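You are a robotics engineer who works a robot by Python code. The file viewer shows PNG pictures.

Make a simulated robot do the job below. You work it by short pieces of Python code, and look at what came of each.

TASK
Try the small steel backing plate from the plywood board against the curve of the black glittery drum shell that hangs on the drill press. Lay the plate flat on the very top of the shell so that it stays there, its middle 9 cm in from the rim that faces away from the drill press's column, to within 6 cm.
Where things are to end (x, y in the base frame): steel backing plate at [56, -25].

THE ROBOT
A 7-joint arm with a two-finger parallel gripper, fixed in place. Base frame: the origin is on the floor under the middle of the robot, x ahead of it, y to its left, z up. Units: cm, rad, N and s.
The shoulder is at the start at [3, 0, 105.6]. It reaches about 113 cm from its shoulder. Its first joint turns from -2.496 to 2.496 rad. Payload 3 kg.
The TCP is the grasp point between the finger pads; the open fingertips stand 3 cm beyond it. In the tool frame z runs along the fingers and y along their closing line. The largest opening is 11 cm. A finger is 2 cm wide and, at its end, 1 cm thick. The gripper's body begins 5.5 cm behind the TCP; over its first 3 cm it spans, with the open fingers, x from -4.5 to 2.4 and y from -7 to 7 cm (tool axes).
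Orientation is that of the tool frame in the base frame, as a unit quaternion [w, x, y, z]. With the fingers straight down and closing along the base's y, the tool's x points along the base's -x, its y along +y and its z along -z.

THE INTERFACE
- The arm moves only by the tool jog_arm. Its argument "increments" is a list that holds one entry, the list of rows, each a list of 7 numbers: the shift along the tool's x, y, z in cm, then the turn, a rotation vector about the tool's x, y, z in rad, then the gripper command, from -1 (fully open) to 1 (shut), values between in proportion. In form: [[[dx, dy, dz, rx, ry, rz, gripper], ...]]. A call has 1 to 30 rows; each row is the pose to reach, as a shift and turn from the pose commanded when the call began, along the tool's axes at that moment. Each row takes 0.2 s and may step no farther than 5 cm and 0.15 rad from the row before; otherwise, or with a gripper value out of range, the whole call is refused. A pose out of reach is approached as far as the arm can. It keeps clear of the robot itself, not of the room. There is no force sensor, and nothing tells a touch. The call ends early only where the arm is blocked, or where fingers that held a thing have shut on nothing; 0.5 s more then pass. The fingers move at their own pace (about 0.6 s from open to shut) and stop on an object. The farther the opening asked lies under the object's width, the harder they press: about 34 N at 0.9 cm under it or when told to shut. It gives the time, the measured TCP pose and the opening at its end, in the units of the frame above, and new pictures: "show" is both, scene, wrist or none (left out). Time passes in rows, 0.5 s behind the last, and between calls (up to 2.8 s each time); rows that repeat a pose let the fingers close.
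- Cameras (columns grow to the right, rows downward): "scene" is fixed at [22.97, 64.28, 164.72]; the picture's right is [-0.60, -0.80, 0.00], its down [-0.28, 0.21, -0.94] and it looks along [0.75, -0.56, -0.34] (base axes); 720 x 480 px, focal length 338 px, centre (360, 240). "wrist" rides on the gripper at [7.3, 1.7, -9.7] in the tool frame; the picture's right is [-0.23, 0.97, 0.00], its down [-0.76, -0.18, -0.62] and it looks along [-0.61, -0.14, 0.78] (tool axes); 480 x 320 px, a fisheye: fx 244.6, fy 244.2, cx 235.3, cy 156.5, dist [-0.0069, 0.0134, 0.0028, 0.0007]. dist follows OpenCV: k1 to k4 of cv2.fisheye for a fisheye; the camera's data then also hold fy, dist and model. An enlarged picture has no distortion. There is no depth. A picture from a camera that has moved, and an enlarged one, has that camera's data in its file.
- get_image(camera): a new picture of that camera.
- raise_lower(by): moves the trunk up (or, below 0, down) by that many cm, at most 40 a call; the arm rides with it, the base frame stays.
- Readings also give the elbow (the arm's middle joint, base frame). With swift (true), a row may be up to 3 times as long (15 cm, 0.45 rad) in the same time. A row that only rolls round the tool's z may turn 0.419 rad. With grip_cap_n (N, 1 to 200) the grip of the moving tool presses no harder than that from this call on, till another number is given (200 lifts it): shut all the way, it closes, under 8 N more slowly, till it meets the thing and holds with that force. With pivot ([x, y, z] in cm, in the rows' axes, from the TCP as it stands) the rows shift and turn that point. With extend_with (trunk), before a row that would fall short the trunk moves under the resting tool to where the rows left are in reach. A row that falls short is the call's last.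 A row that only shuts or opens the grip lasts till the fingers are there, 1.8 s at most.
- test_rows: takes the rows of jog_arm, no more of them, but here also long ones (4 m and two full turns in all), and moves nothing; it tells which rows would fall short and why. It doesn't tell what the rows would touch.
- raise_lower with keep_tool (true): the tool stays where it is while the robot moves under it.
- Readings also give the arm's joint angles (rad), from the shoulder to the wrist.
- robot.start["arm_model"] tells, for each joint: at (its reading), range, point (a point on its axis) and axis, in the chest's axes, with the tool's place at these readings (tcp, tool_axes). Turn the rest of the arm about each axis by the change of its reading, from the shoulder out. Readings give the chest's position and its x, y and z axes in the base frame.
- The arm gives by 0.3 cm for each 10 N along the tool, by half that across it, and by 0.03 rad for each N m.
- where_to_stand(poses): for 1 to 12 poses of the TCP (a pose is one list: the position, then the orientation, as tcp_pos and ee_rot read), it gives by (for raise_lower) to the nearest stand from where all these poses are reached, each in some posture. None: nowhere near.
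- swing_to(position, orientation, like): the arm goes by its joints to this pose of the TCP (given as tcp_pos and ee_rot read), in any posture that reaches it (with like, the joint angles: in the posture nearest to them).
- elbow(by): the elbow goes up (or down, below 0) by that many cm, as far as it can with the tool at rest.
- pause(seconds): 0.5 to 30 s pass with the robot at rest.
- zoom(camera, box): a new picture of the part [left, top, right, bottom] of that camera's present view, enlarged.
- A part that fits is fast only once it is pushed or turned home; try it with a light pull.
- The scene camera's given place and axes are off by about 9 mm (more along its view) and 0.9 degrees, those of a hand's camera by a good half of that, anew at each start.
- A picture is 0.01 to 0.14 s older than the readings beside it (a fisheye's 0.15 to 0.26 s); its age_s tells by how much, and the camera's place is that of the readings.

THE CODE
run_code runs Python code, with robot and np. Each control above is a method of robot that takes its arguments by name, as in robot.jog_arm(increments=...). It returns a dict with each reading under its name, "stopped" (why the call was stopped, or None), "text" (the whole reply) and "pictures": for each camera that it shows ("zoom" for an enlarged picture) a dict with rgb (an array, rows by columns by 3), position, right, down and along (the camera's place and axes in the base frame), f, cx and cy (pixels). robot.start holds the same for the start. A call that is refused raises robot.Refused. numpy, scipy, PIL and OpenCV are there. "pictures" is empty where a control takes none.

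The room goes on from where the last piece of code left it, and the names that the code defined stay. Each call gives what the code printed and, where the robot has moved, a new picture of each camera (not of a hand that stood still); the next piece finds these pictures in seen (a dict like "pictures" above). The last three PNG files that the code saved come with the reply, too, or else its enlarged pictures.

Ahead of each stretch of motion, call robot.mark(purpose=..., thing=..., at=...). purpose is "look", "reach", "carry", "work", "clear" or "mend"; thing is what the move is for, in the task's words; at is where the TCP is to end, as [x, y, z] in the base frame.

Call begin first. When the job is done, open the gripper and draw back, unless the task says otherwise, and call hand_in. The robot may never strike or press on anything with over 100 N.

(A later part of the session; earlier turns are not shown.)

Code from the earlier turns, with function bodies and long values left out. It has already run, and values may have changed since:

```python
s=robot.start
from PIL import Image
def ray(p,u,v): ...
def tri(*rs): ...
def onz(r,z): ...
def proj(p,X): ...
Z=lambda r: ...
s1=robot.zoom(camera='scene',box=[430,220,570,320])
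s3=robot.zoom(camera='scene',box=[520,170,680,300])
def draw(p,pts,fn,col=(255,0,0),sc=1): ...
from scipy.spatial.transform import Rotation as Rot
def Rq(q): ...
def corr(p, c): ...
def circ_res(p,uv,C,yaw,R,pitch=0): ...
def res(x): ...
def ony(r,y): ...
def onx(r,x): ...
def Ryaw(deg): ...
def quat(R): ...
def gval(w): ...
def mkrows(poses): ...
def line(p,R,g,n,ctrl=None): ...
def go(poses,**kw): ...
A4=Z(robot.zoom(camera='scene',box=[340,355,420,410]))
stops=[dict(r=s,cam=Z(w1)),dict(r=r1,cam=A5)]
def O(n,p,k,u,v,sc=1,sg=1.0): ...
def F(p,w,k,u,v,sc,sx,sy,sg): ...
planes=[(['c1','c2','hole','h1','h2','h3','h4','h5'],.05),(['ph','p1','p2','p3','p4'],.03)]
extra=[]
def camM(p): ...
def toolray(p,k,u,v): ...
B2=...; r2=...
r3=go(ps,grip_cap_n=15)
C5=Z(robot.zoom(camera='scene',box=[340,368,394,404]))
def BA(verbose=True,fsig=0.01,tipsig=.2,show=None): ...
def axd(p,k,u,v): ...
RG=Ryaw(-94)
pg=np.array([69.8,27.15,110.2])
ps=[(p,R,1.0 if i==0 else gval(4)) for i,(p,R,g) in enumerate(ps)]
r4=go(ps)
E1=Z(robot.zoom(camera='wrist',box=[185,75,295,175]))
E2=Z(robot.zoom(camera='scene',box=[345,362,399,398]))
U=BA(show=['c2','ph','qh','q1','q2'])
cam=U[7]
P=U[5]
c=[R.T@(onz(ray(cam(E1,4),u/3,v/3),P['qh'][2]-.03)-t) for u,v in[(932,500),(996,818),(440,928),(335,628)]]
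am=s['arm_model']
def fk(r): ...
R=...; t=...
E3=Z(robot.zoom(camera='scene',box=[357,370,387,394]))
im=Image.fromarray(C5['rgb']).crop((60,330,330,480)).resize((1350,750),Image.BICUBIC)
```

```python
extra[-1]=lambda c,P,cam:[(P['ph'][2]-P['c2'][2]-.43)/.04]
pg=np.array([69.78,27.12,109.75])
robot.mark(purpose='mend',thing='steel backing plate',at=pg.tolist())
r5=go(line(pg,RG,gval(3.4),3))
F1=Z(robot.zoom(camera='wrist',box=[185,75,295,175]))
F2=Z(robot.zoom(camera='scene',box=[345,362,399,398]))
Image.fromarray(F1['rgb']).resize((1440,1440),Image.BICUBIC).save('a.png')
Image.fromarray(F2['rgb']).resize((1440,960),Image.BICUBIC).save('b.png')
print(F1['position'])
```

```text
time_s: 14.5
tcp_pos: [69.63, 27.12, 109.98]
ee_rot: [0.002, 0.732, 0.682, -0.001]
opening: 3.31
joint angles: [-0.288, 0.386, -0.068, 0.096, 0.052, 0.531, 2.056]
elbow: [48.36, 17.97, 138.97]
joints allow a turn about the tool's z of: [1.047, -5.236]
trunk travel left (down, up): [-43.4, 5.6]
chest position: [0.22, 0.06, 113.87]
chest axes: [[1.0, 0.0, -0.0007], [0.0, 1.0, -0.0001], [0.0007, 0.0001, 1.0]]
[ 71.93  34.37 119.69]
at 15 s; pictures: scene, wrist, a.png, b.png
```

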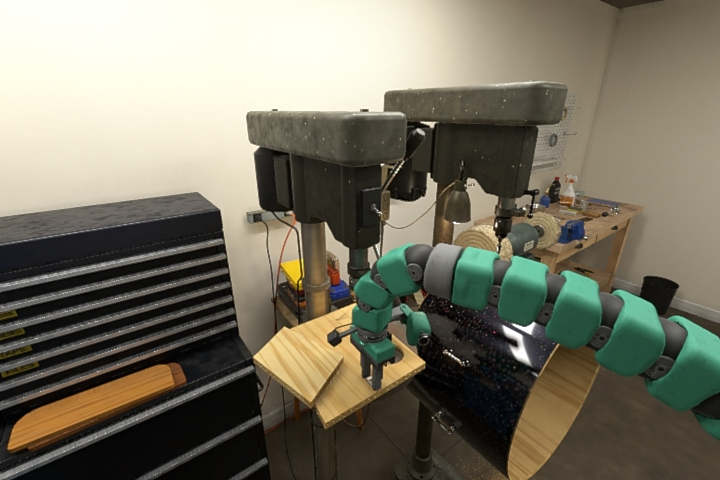

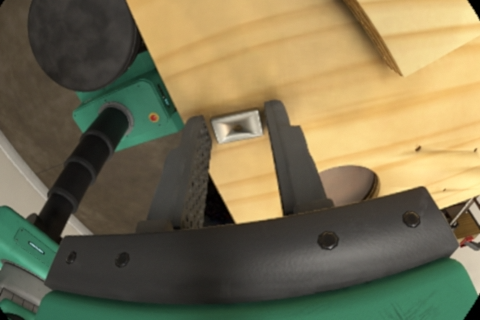

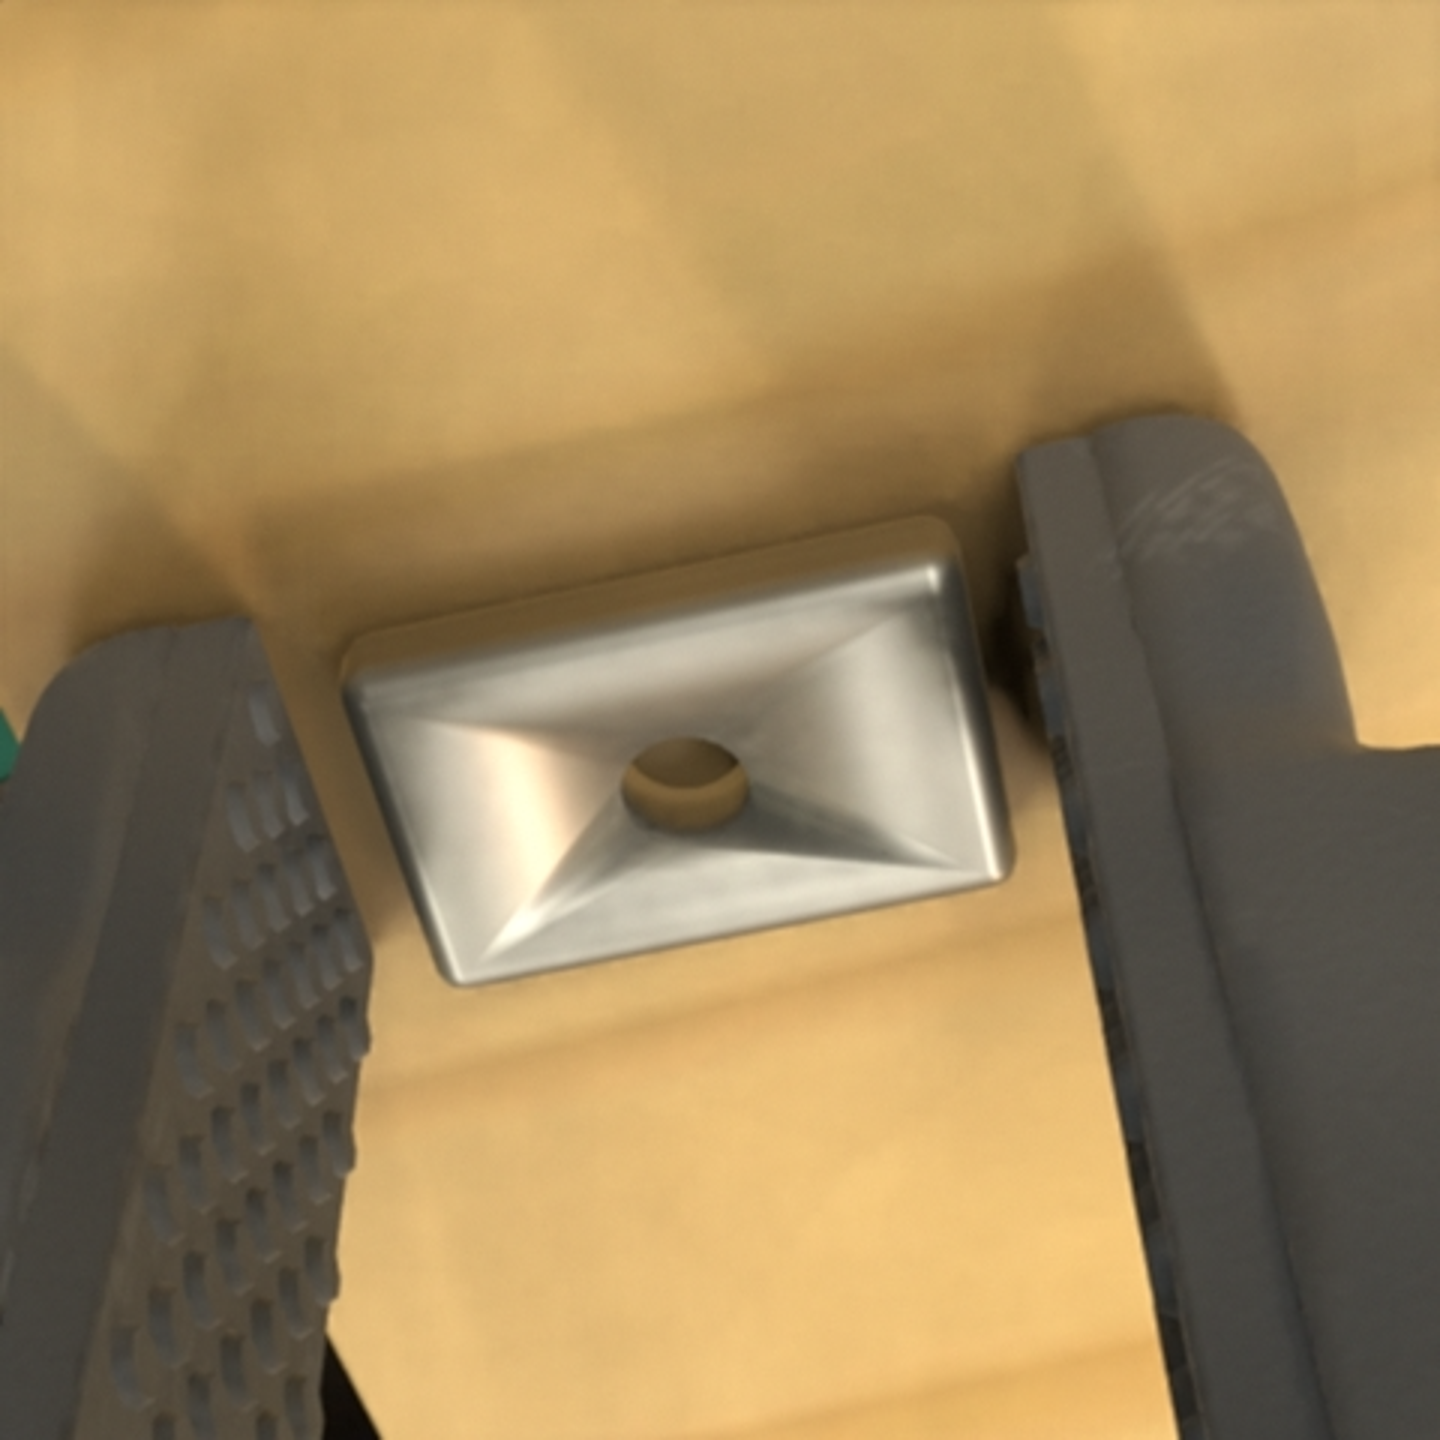

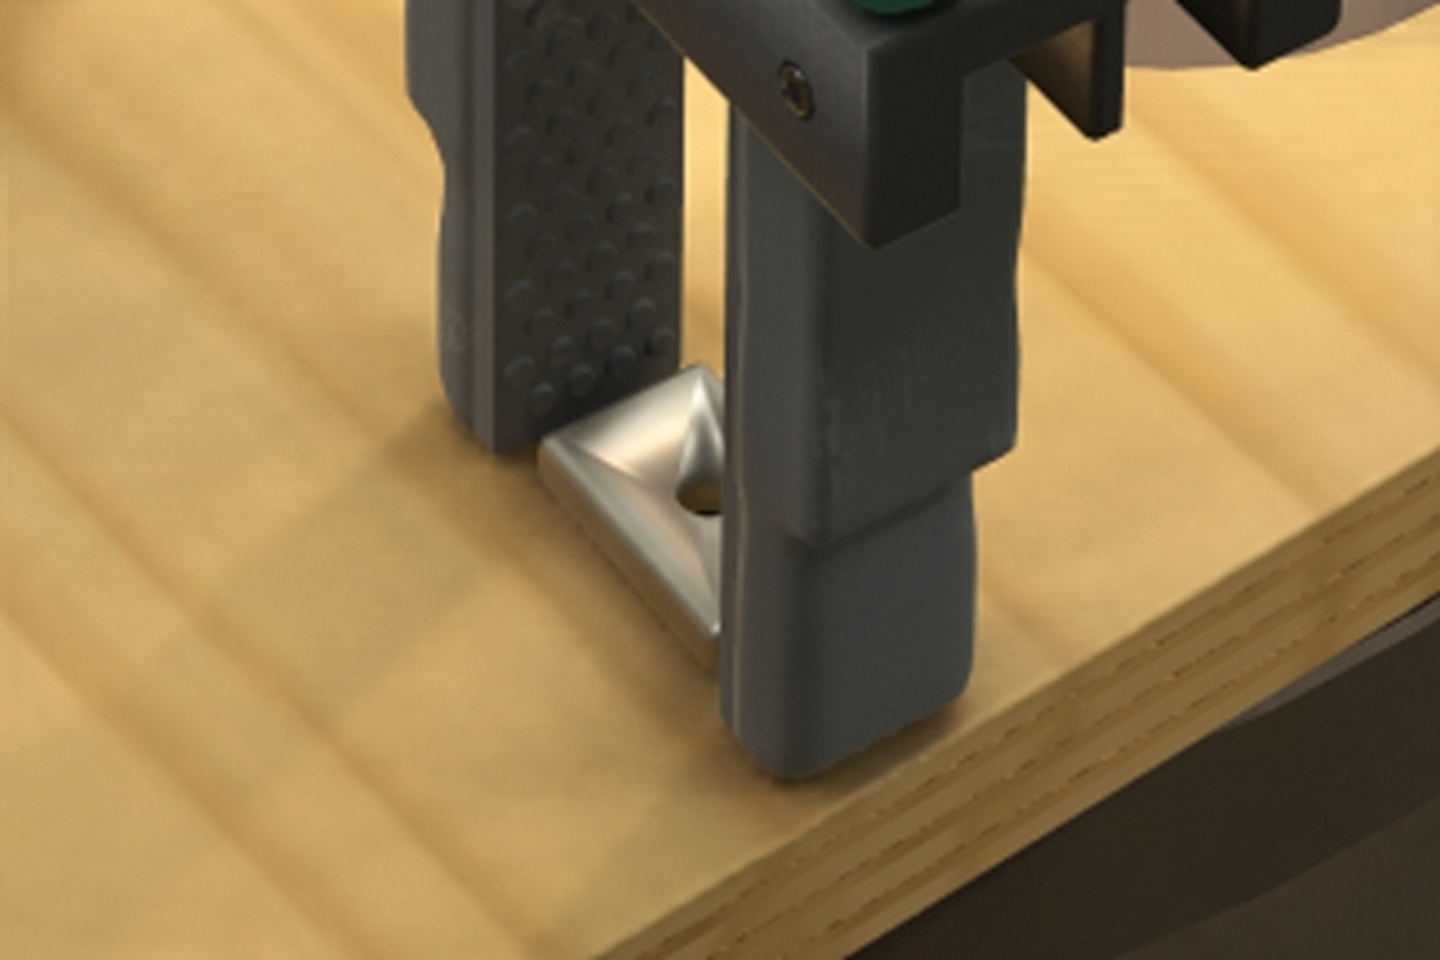

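```python
stops.append(dict(r=r5,cam=F1))
O('qh',F1,5,686,784,3,1);O('q2',F1,5,1019,879,3,3);O('q1',F1,5,956,558,3,3)
F(F1,1,5,254,615,3,1,-1,2);F(F1,1,5,374,952,3,-1,-1,2);F(F1,1,5,1016,452,3,1,1,2);F(F2,0,5,496,458,2,1,1,1.5)
U=BA(tipsig=.04,show=['c2','ph','qh']);cam=U[7];P=U[5]
t,R=U[6][5];pt=R.T@(P['qh']-t);print('plate in tool',pt,'overlap',U[3][2]-pt[2])
if U[3][2]-pt[2]>.33:
    r6=go([(pg,RG,gval(w)) for w in (3.0,2.65,2.3,2.3)],grip_cap_n=7)
    G1=Z(robot.zoom(camera='wrist',box=[185,75,295,175]))
    G2=Z(robot.zoom(camera='scene',box=[345,362,399,398]))
    Image.fromarray(G1['rgb']).resize((1440,1440),Image.BICUBIC).save('a.png')
    Image.fromarray(G2['rgb']).resize((1440,960),Image.BICUBIC).save('b.png')
```

```text
cost 58.34247448971289 209 max 3.289988118835538 253
cs [-0.538 -0.21  -1.091 -0.016 -0.005 -0.001] [0.174 0.184 0.33  0.003 0.002 0.002]
cw [-0.094 -0.264  0.654 -0.009 -0.002 -0.001] [0.028 0.037 0.081 0.002 0.002 0.002]
circ [ 47.083 -24.156  90.788  -0.003  27.608] [0.182 0.395 0.468 0.003 0.214]
fg [0.971 0.095 2.996 0.    0.   ] [0.009 0.013 0.04  0.006 0.003]
[array([ 39.864,   9.439, 146.295]), array([ 58.111,  34.207, 122.036]), array([ 68.041,  32.8  , 113.124]), array([ 68.22 ,  32.754, 110.174]), array([ 69.807,  27.144, 110.416]), array([ 69.745,  27.197, 109.964])]
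c2 [ 66.677  41.304 106.958] [0.063 0.052 0.07 ]
ph [ 68.175  32.85  107.371] [0.039 0.039 0.061]
qh [ 69.762  27.093 107.384] [0.034 0.036 0.057]
plate in tool [-0.092  0.023  2.581] overlap 0.4151459508285167
time_s: 15.5
tcp_pos: [69.68, 27.13, 109.97]
ee_rot: [0.001, 0.732, 0.682, -0.001]
opening: 2.75
joint angles: [-0.288, 0.387, -0.068, 0.094, 0.051, 0.534, 2.056]
elbow: [48.35, 18.0, 138.81]
joints allow a turn about the tool's z of: [1.047, -5.236]
trunk travel left (down, up): [-43.4, 5.6]
chest position: [0.21, 0.05, 113.87]
chest axes: [[1.0, 0.0, -0.0007], [0.0, 1.0, 0.0], [0.0007, 0.0, 1.0]]
at 16 s; pictures: scene, wrist, a.png, b.png
```

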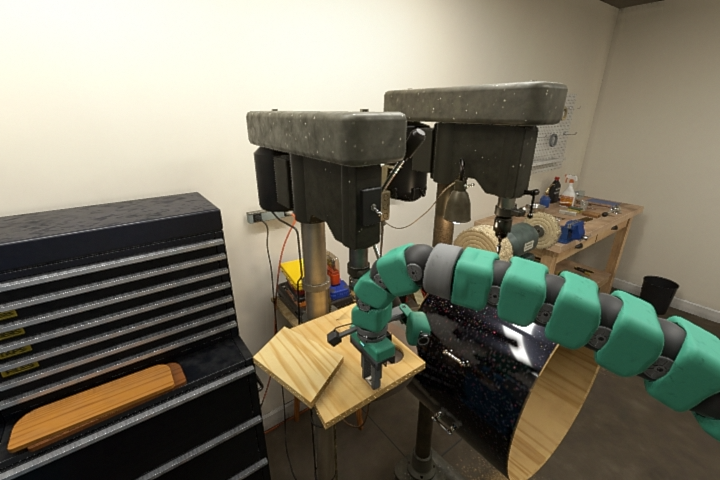

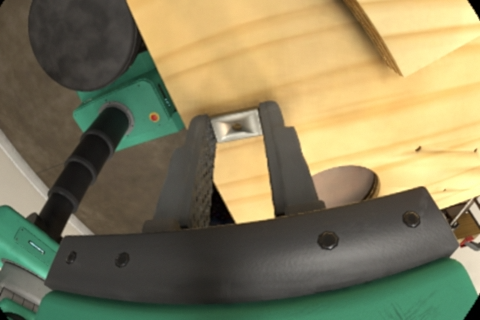

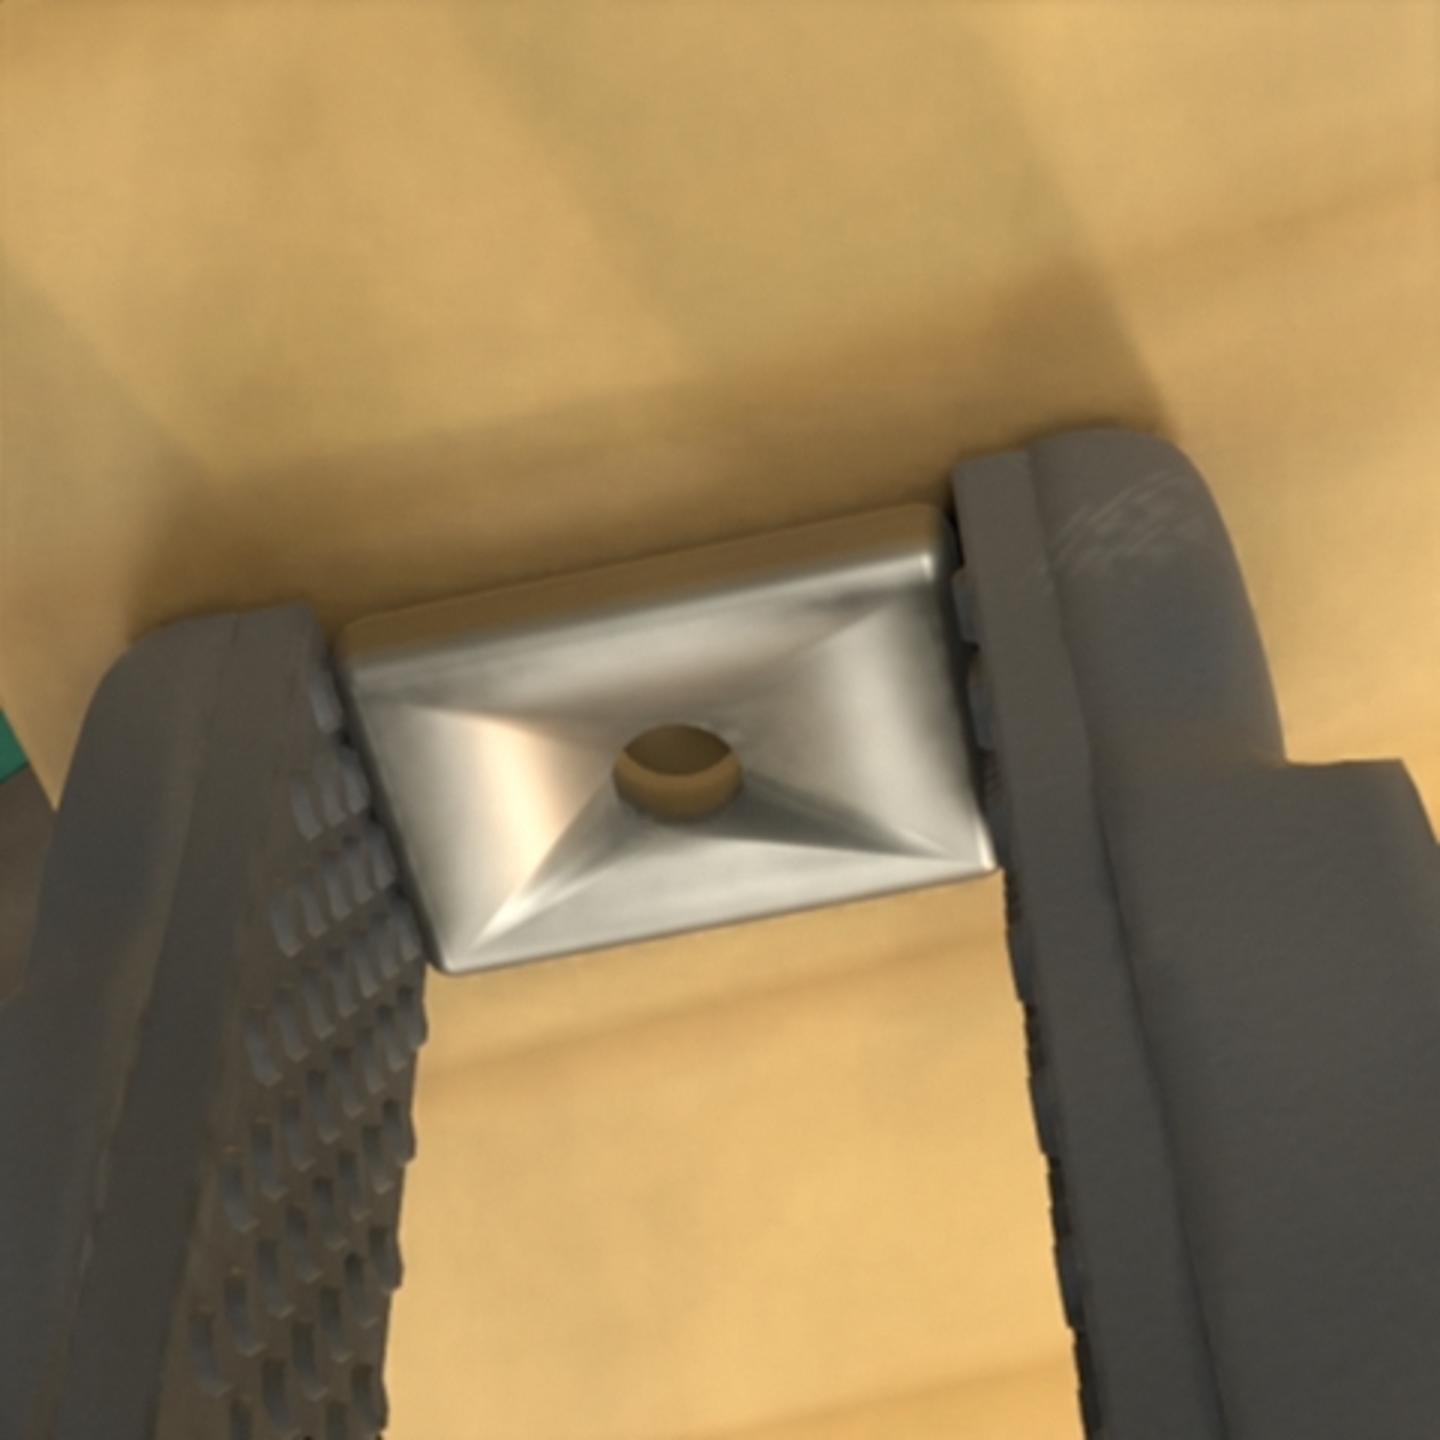

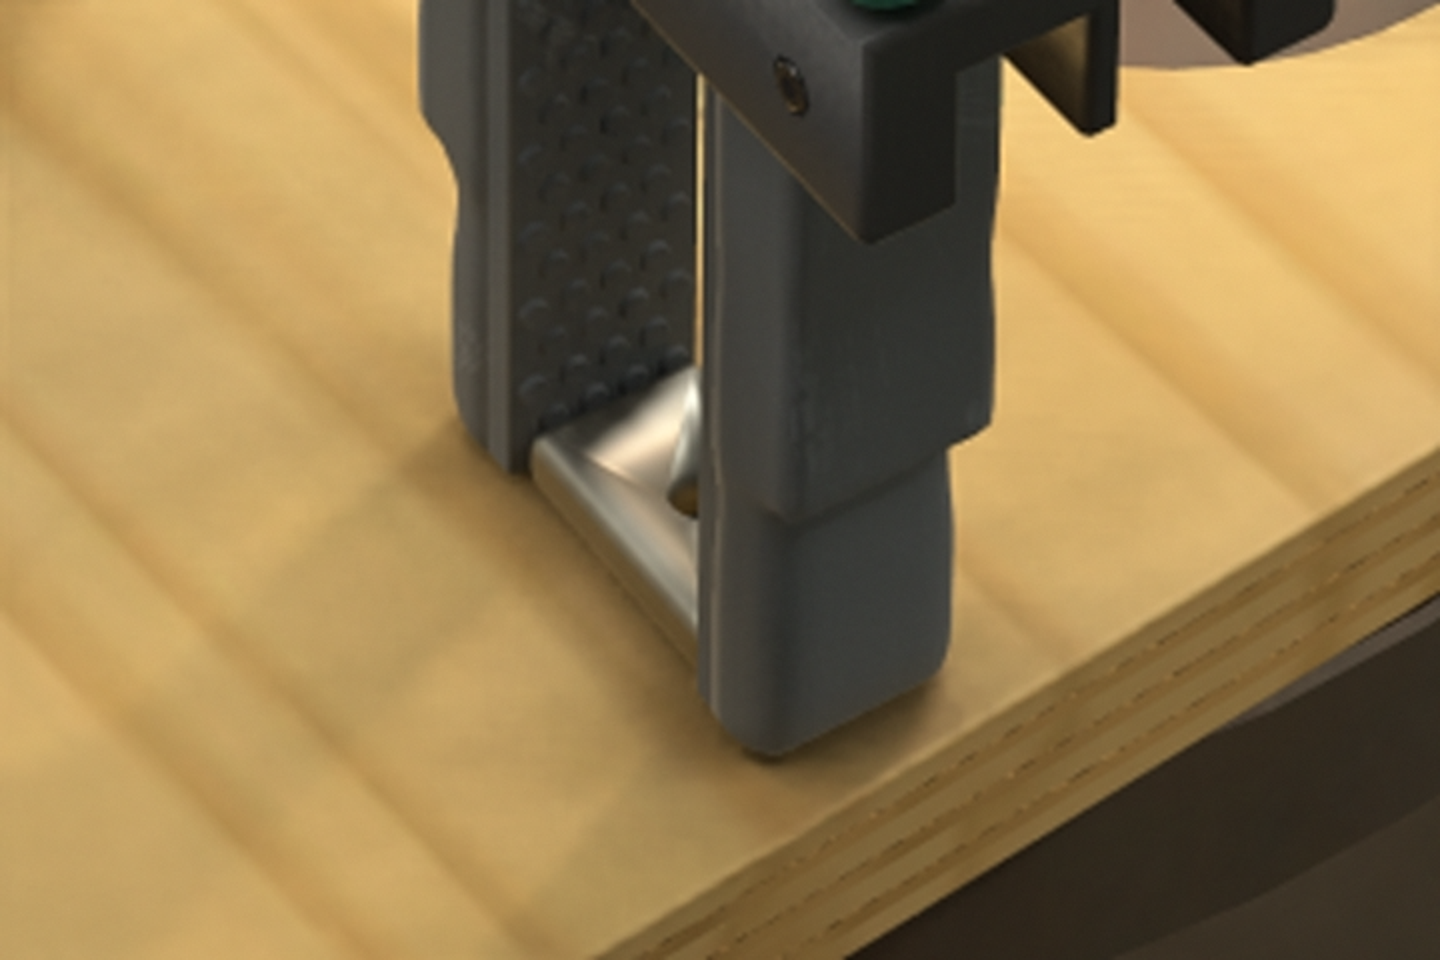

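```python
robot.mark(purpose='carry',thing='steel backing plate',at=[56,-25,121.4])
GH=gval(2.3)
r7=go(line([69.3,26.8,112.8],RG,GH,5,ctrl=[[69.78,27.12,111.6]]))
H1=Z(robot.zoom(camera='wrist',box=[185,75,295,175]))
H2=Z(robot.zoom(camera='scene',box=[347,352,401,388]))
Image.fromarray(H1['rgb']).resize((1440,1440),Image.BICUBIC).save('a.png')
Image.fromarray(H2['rgb']).resize((1440,960),Image.BICUBIC).save('b.png')
RP=Ryaw(-90)
ps=line([56.1,-19.5,126],RP,GH,22,ctrl=[[60,22,125],[56.5,0,129]])
print(robot.test_rows(increments=[mkrows(ps+[([56,-25,121],RP,GH)])])['text'])
print(np.array([p[0] for p in ps]))
```

```text
time_s: 16.9
tcp_pos: [69.22, 26.82, 113.1]
ee_rot: [0.001, 0.732, 0.682, -0.001]
opening: 2.75
joint angles: [-0.29, 0.375, -0.063, 0.089, 0.054, 0.553, 2.053]
elbow: [47.15, 17.6, 140.87]
joints allow a turn about the tool's z of: [1.047, -5.236]
trunk travel left (down, up): [-43.4, 5.6]
chest position: [0.2, 0.06, 113.87]
chest axes: [[1.0, 0.0, -0.0006], [0.0, 1.0, -0.0001], [0.0006, 0.0001, 1.0]]
every row is in reach
[[ 69.133  26.712 113.019]
 [ 68.66   26.437 113.639]
 [ 67.929  25.94  114.593]
 [ 66.999  25.166 115.804]
 [ 65.926  24.059 117.19 ]
 [ 64.77   22.571 118.669]
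 [ 63.583  20.669 120.166]
 [ 62.414  18.347 121.61 ]
 [ 61.301  15.621 122.943]
 [ 60.277  12.537 124.117]
 [ 59.362   9.162 125.1  ]
 [ 58.572   5.584 125.872]
 [ 57.91    1.902 126.428]
 [ 57.374  -1.777 126.776]
 [ 56.957  -5.342 126.935]
 [ 56.645  -8.69  126.936]
 [ 56.425 -11.724 126.818]
 [ 56.277 -14.358 126.624]
 [ 56.185 -16.517 126.402]
 [ 56.133 -18.134 126.198]
 [ 56.108 -19.148 126.053]
 [ 56.1   -19.5   126.   ]]
at 17 s; pictures: scene, wrist, a.png, b.png
```

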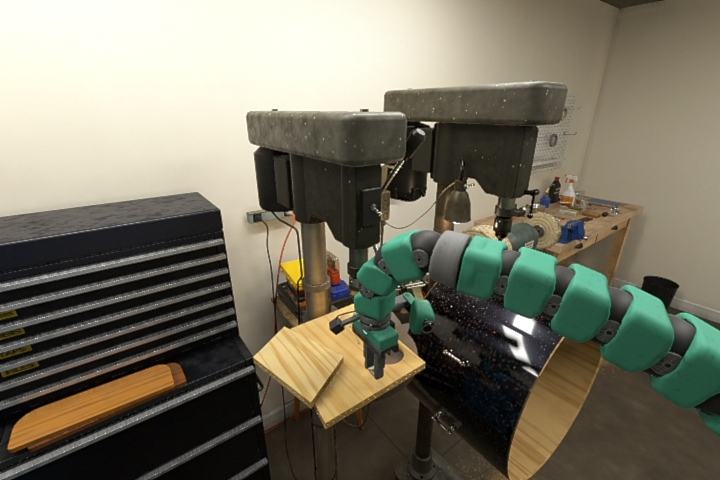

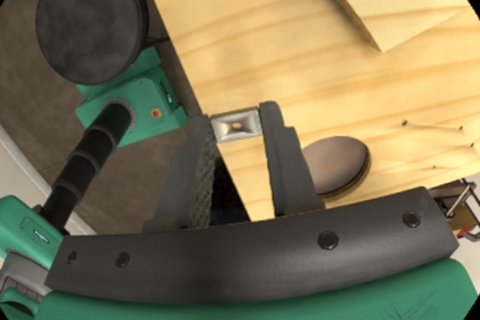

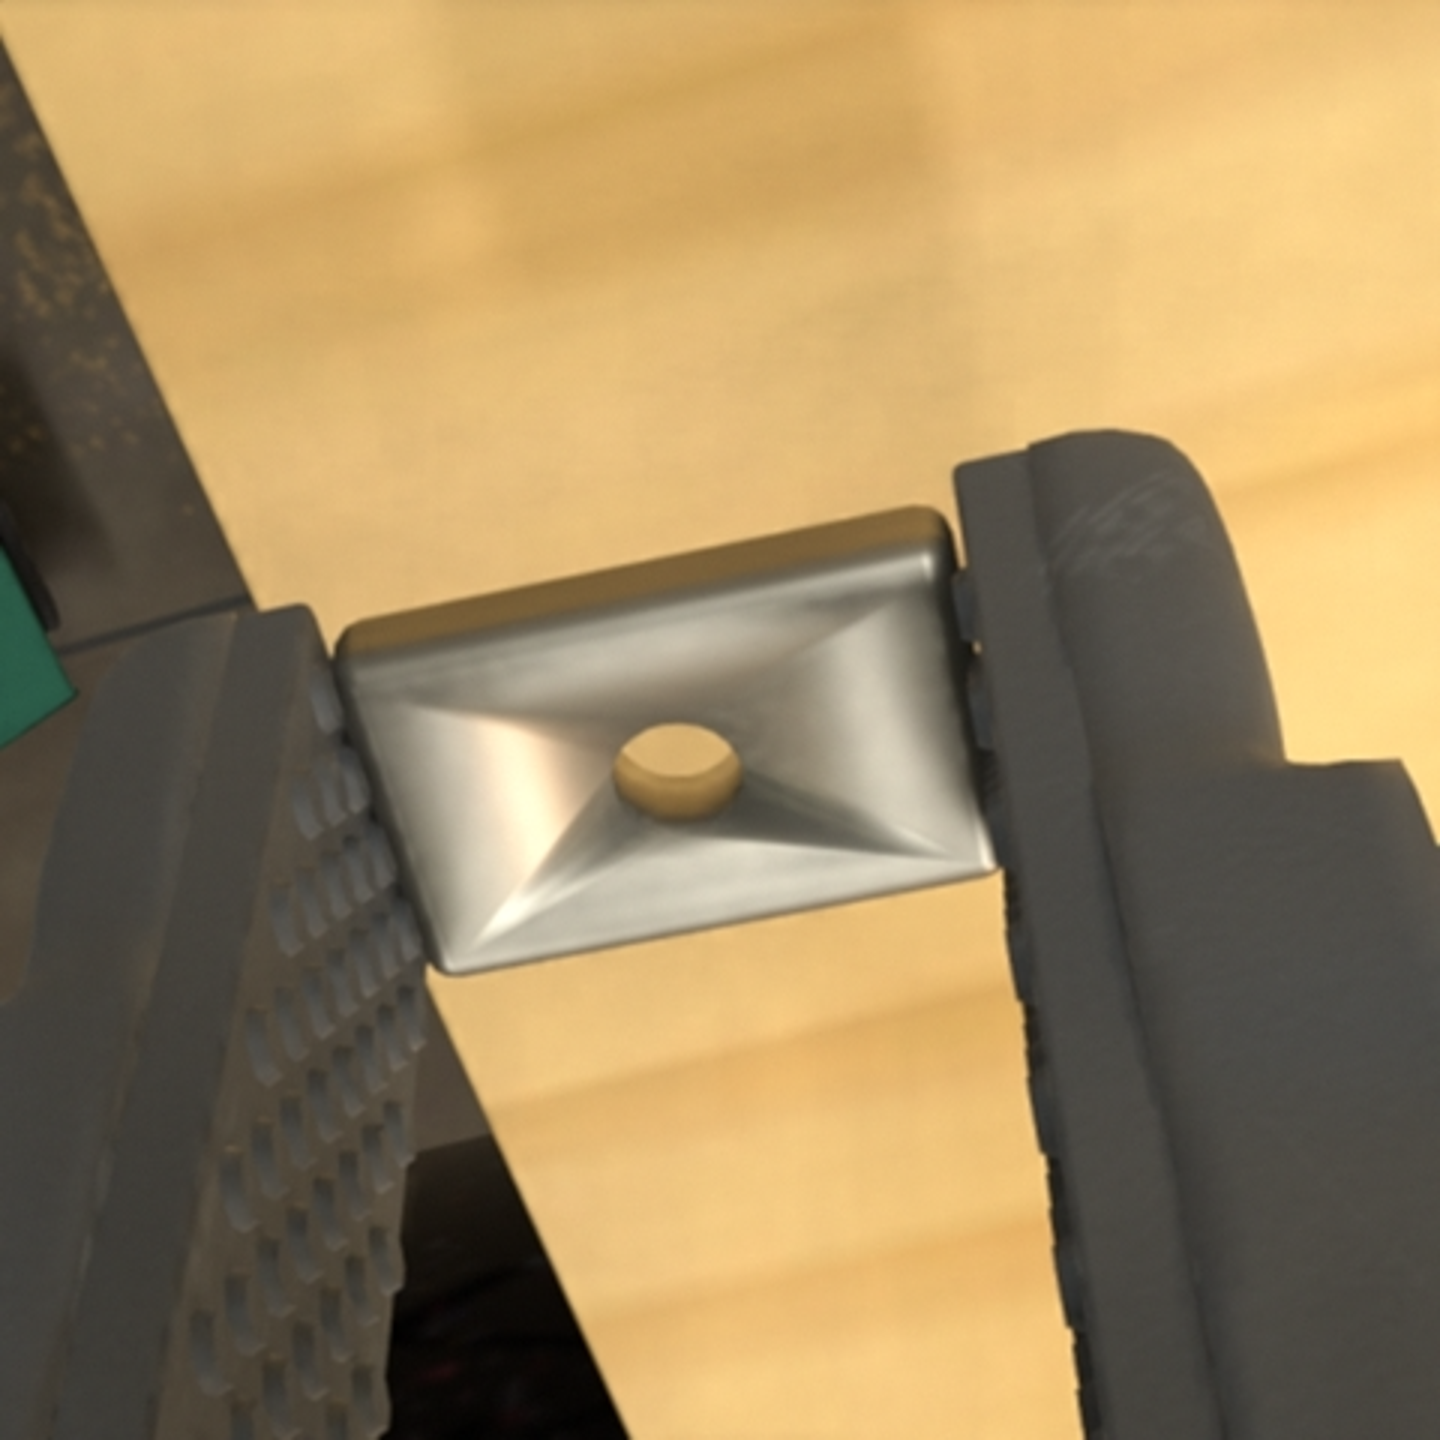

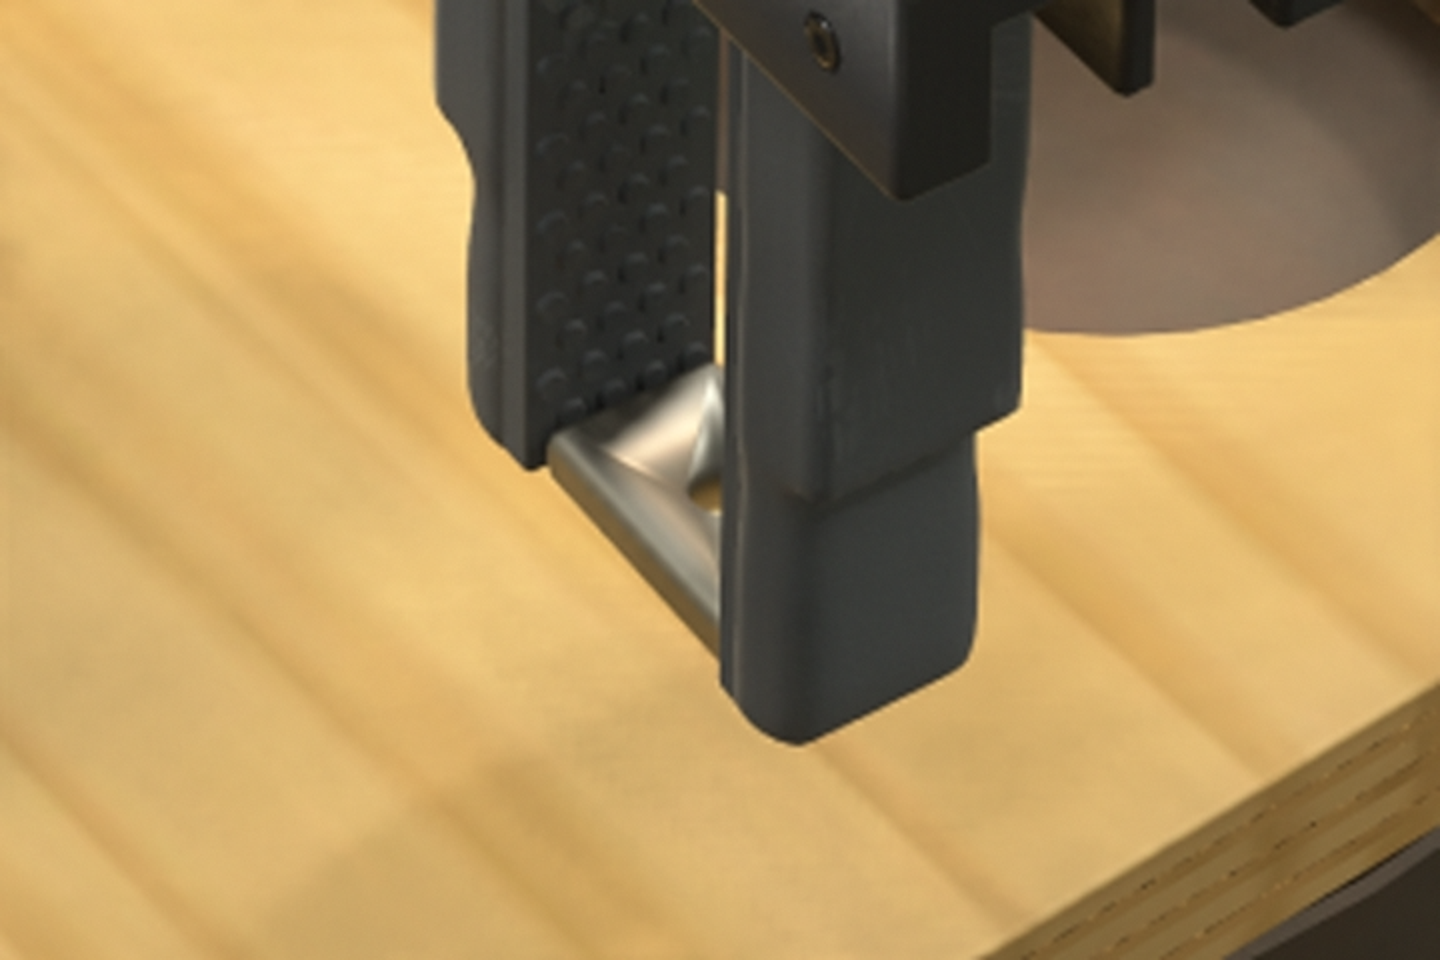

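```python
robot.mark(purpose='carry',thing='steel backing plate',at=[56,-25,121.4])
r8=go(ps)
I1=Z(robot.zoom(camera='wrist',box=[140,10,340,210]))
I2=Z(robot.zoom(camera='scene',box=[515,255,625,335]))
I3=Z(robot.zoom(camera='wrist',box=[20,0,220,200]))
I4=Z(robot.zoom(camera='wrist',box=[280,0,480,200]))
Image.fromarray(I1['rgb']).resize((1440,1440),Image.BICUBIC).save('a.png')
Image.fromarray(I2['rgb']).resize((1440,960),Image.BICUBIC).save('b.png')
Image.fromarray(np.hstack([I3['rgb'],I4['rgb']])).resize((1920,960),Image.BICUBIC).save('c.png')
```

```text
time_s: 21.8
tcp_pos: [56.11, -19.56, 126.22]
ee_rot: [0.0, 0.707, 0.707, -0.001]
opening: 2.75
joint angles: [0.141, 0.175, 0.148, 0.264, -0.258, 0.515, 1.285]
elbow: [33.45, -13.0, 156.28]
joints allow a turn about the tool's z of: [1.745, -4.189]
trunk travel left (down, up): [-43.4, 5.6]
chest position: [0.19, 0.05, 113.87]
chest axes: [[1.0, 0.0, -0.0006], [0.0, 1.0, 0.0], [0.0006, 0.0, 1.0]]
at 22 s; pictures: scene, wrist, a.png, b.png, c.png
```

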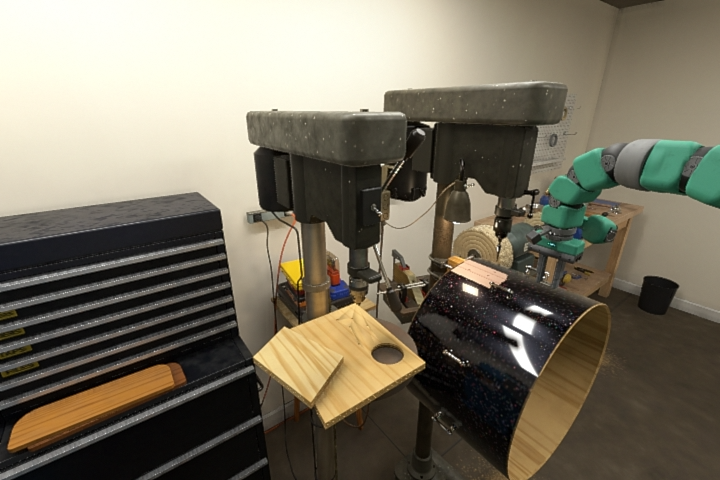

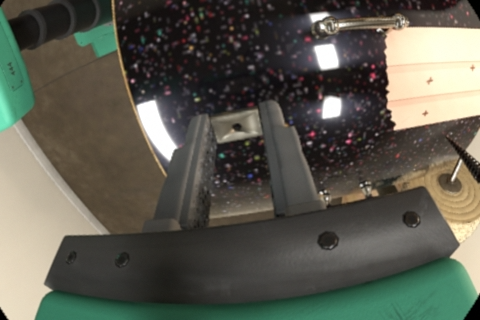

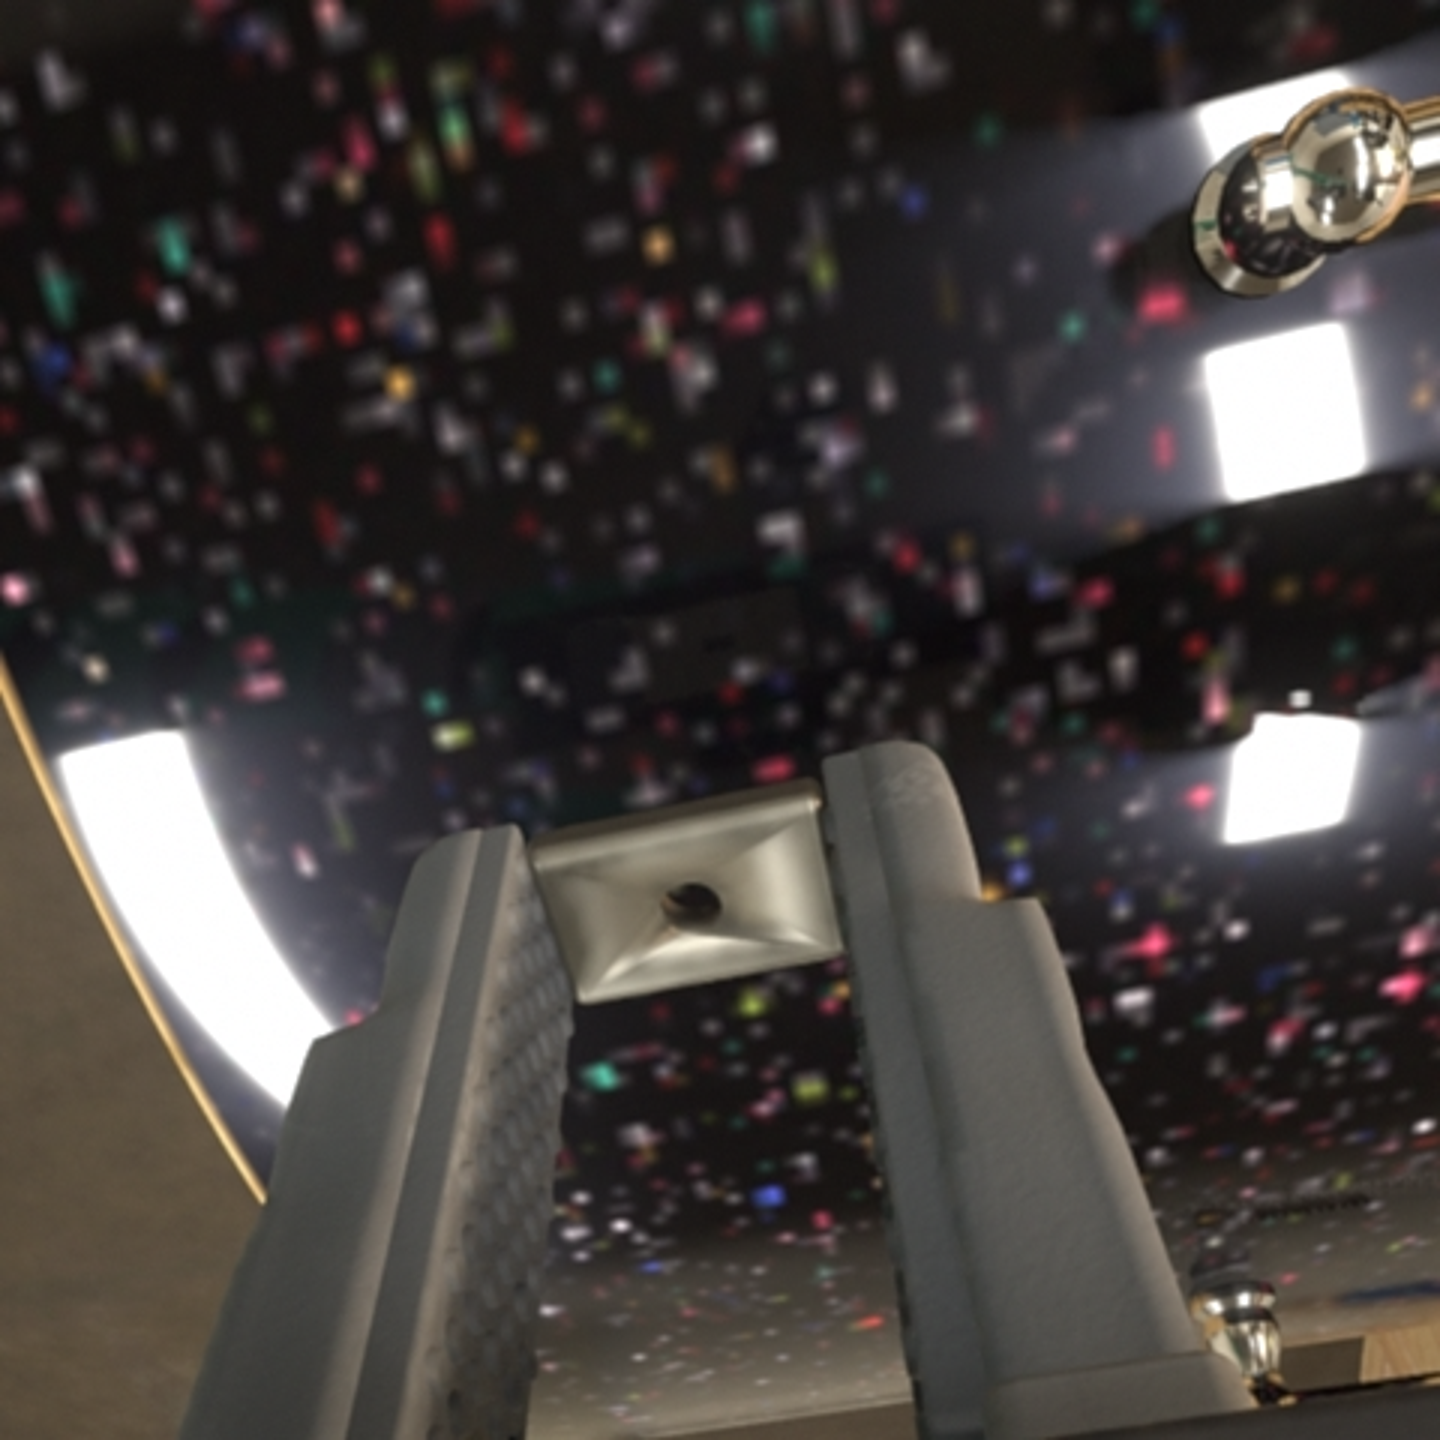

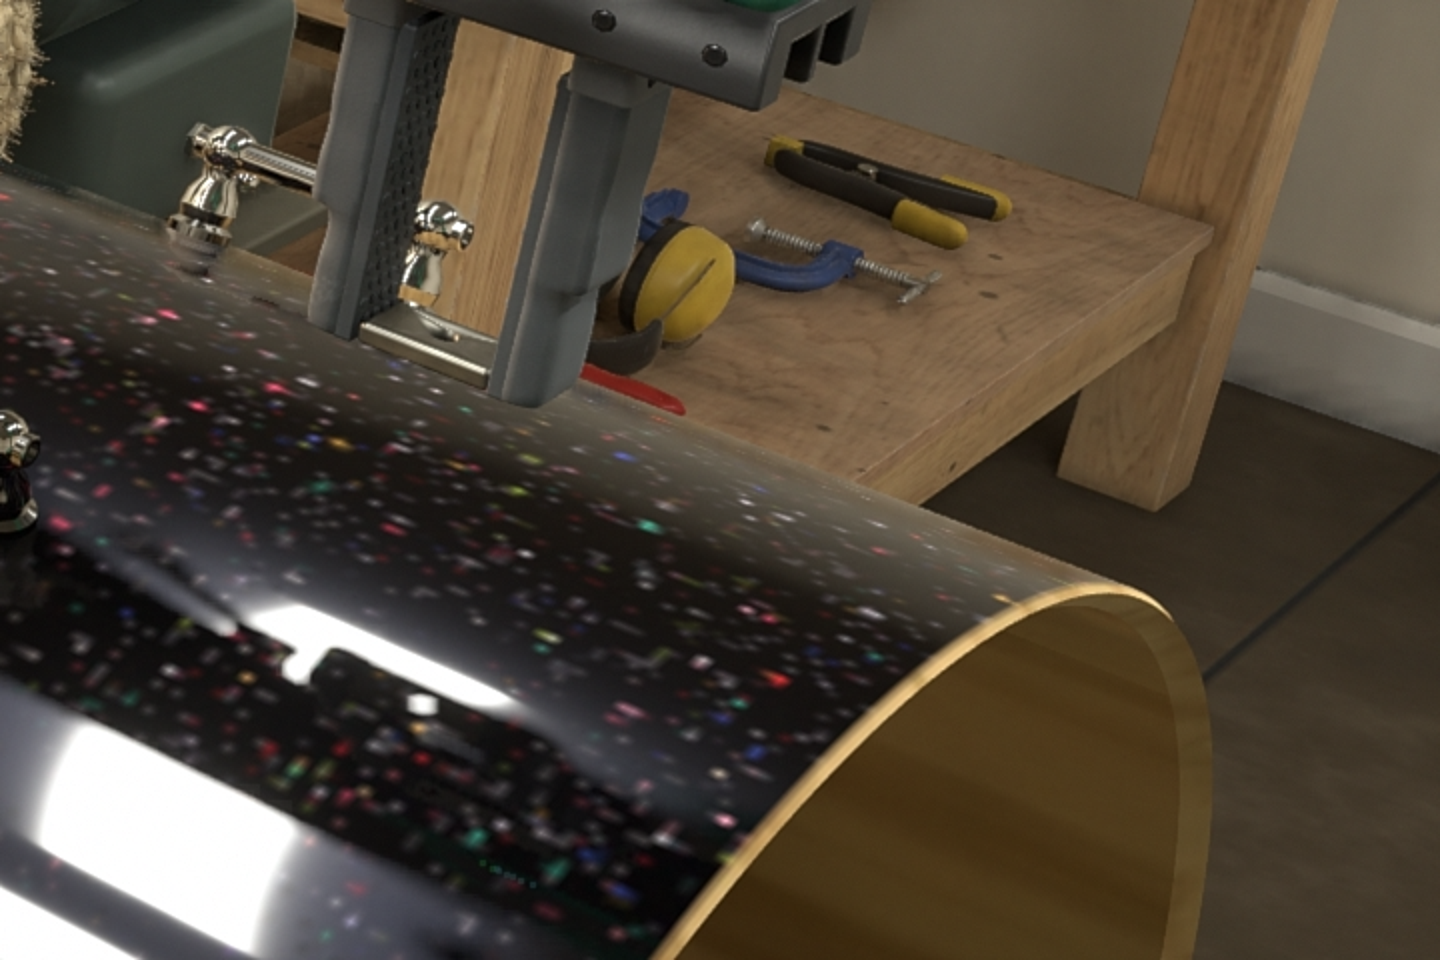

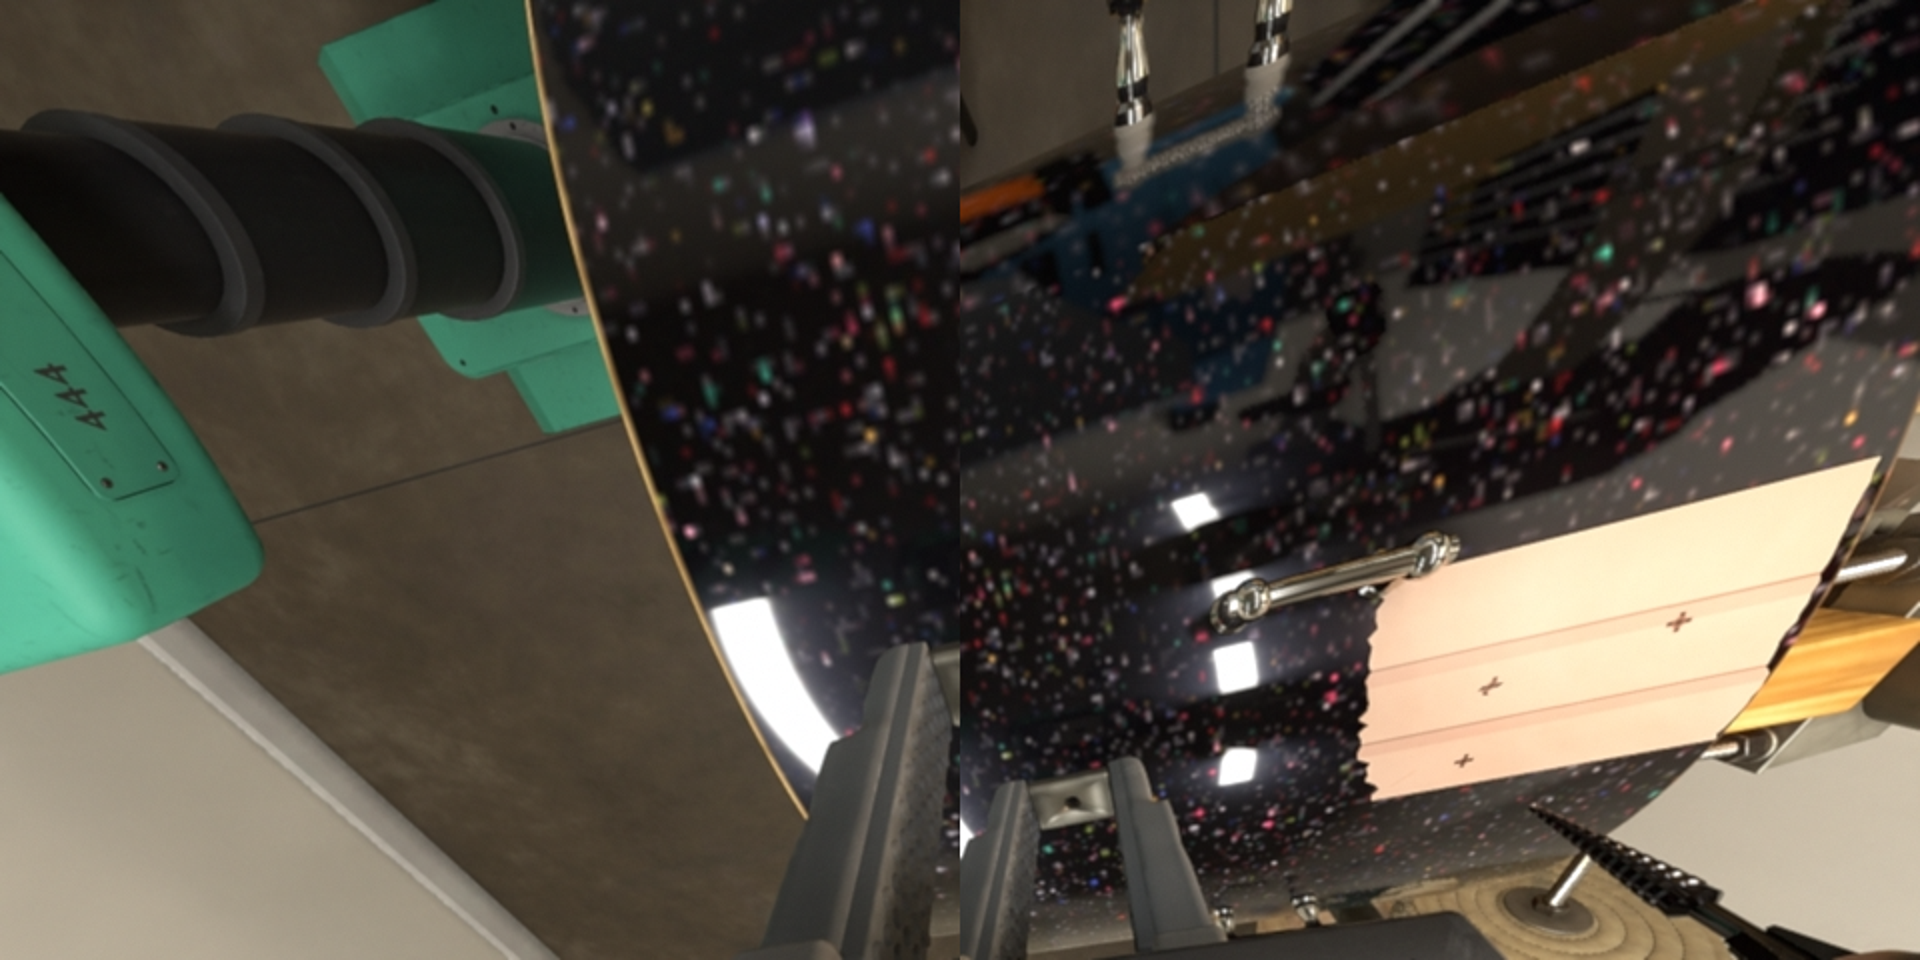

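```python
stops.append(dict(r=r8,cam=I1))
fl={'f1':((602,1075),(651,526)),'f2':((768,1195),(623,456)),'f3':((809,1087),(515,490)),'f4':((1405,985),(167,315)),'f5':((1162,303),(60,523)),'f6':((14,588),(727,820)),'f7':((95,667),(720,773)),'f8':((262,686),(627,708)),'f9':((452,735),(546,636)),'fa':((1155,941),(275,388)),'fb':((870,1322),(880,551)),'fc':((1201,795),(198,406))}
cw6=lambda p:cam(p,(np.array(r8['tcp_pos']),Rq(r8['ee_rot'])))
good=[]
for n,(a,b) in fl.items():
    X,e=tri(ray(cw6(I1),a[0]/3,a[1]/3),ray(cam(I2,None),b[0]/2,b[1]/2));print(n,X,round(e[0],3),round(np.hypot(X[1]+24.2,X[2]-90.8),2))
for n,a,b in [('x1',(719,621),(213,239)),('x2',(531,686),(304,267)),('x3',(504,761),(334,250)),('l5',(288,600),(409,342)),('l6',(474,553),(321,304)),('bit',(570,807),(345,198))]:
    X,e=tri(ray(cw6(I4),a[0]/2,a[1]/2),ray(cam(Z(s1),None),*b));print(n,X,round(e[0],3),round(np.hypot(X[1]+24.2,X[2]-90.8),2))
```

```text
f1 [ 53.339 -25.687 118.01 ] 0.049 27.25
f2 [ 55.33  -28.949 117.771] 0.086 27.39
f3 [ 56.534 -27.239 116.971] 0.34 26.35
f4 [ 65.31  -26.951 117.771] 0.024 27.11
f5 [ 62.231 -17.111 116.846] 0.011 26.99
f6 [ 47.801 -17.064 116.909] 0.041 27.07
f7 [ 48.472 -18.17  117.216] 0.047 27.1
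f8 [ 50.597 -18.825 117.399] 0.078 27.14
f9 [ 52.83  -19.98  117.569] 0.07 27.1
fa [ 61.681 -25.198 117.926] 0.018 27.14
fb [ 55.088 -43.489 109.493] 1.167 26.86
fc [ 62.36  -22.998 117.865] 0.022 27.09
x1 [ 79.925 -20.55  117.71 ] 0.029 27.16
x2 [ 73.758 -21.555 117.856] 0.034 27.18
x3 [ 73.916 -25.09  117.936] 0.016 27.15
l5 [ 63.239 -15.75  119.147] 0.001 29.58
l6 [ 68.954 -15.778 119.158] 0.073 29.58
bit [ 73.81  -25.247 121.651] 0.009 30.87
at 22 s; pictures: none, as the robot has not moved
```

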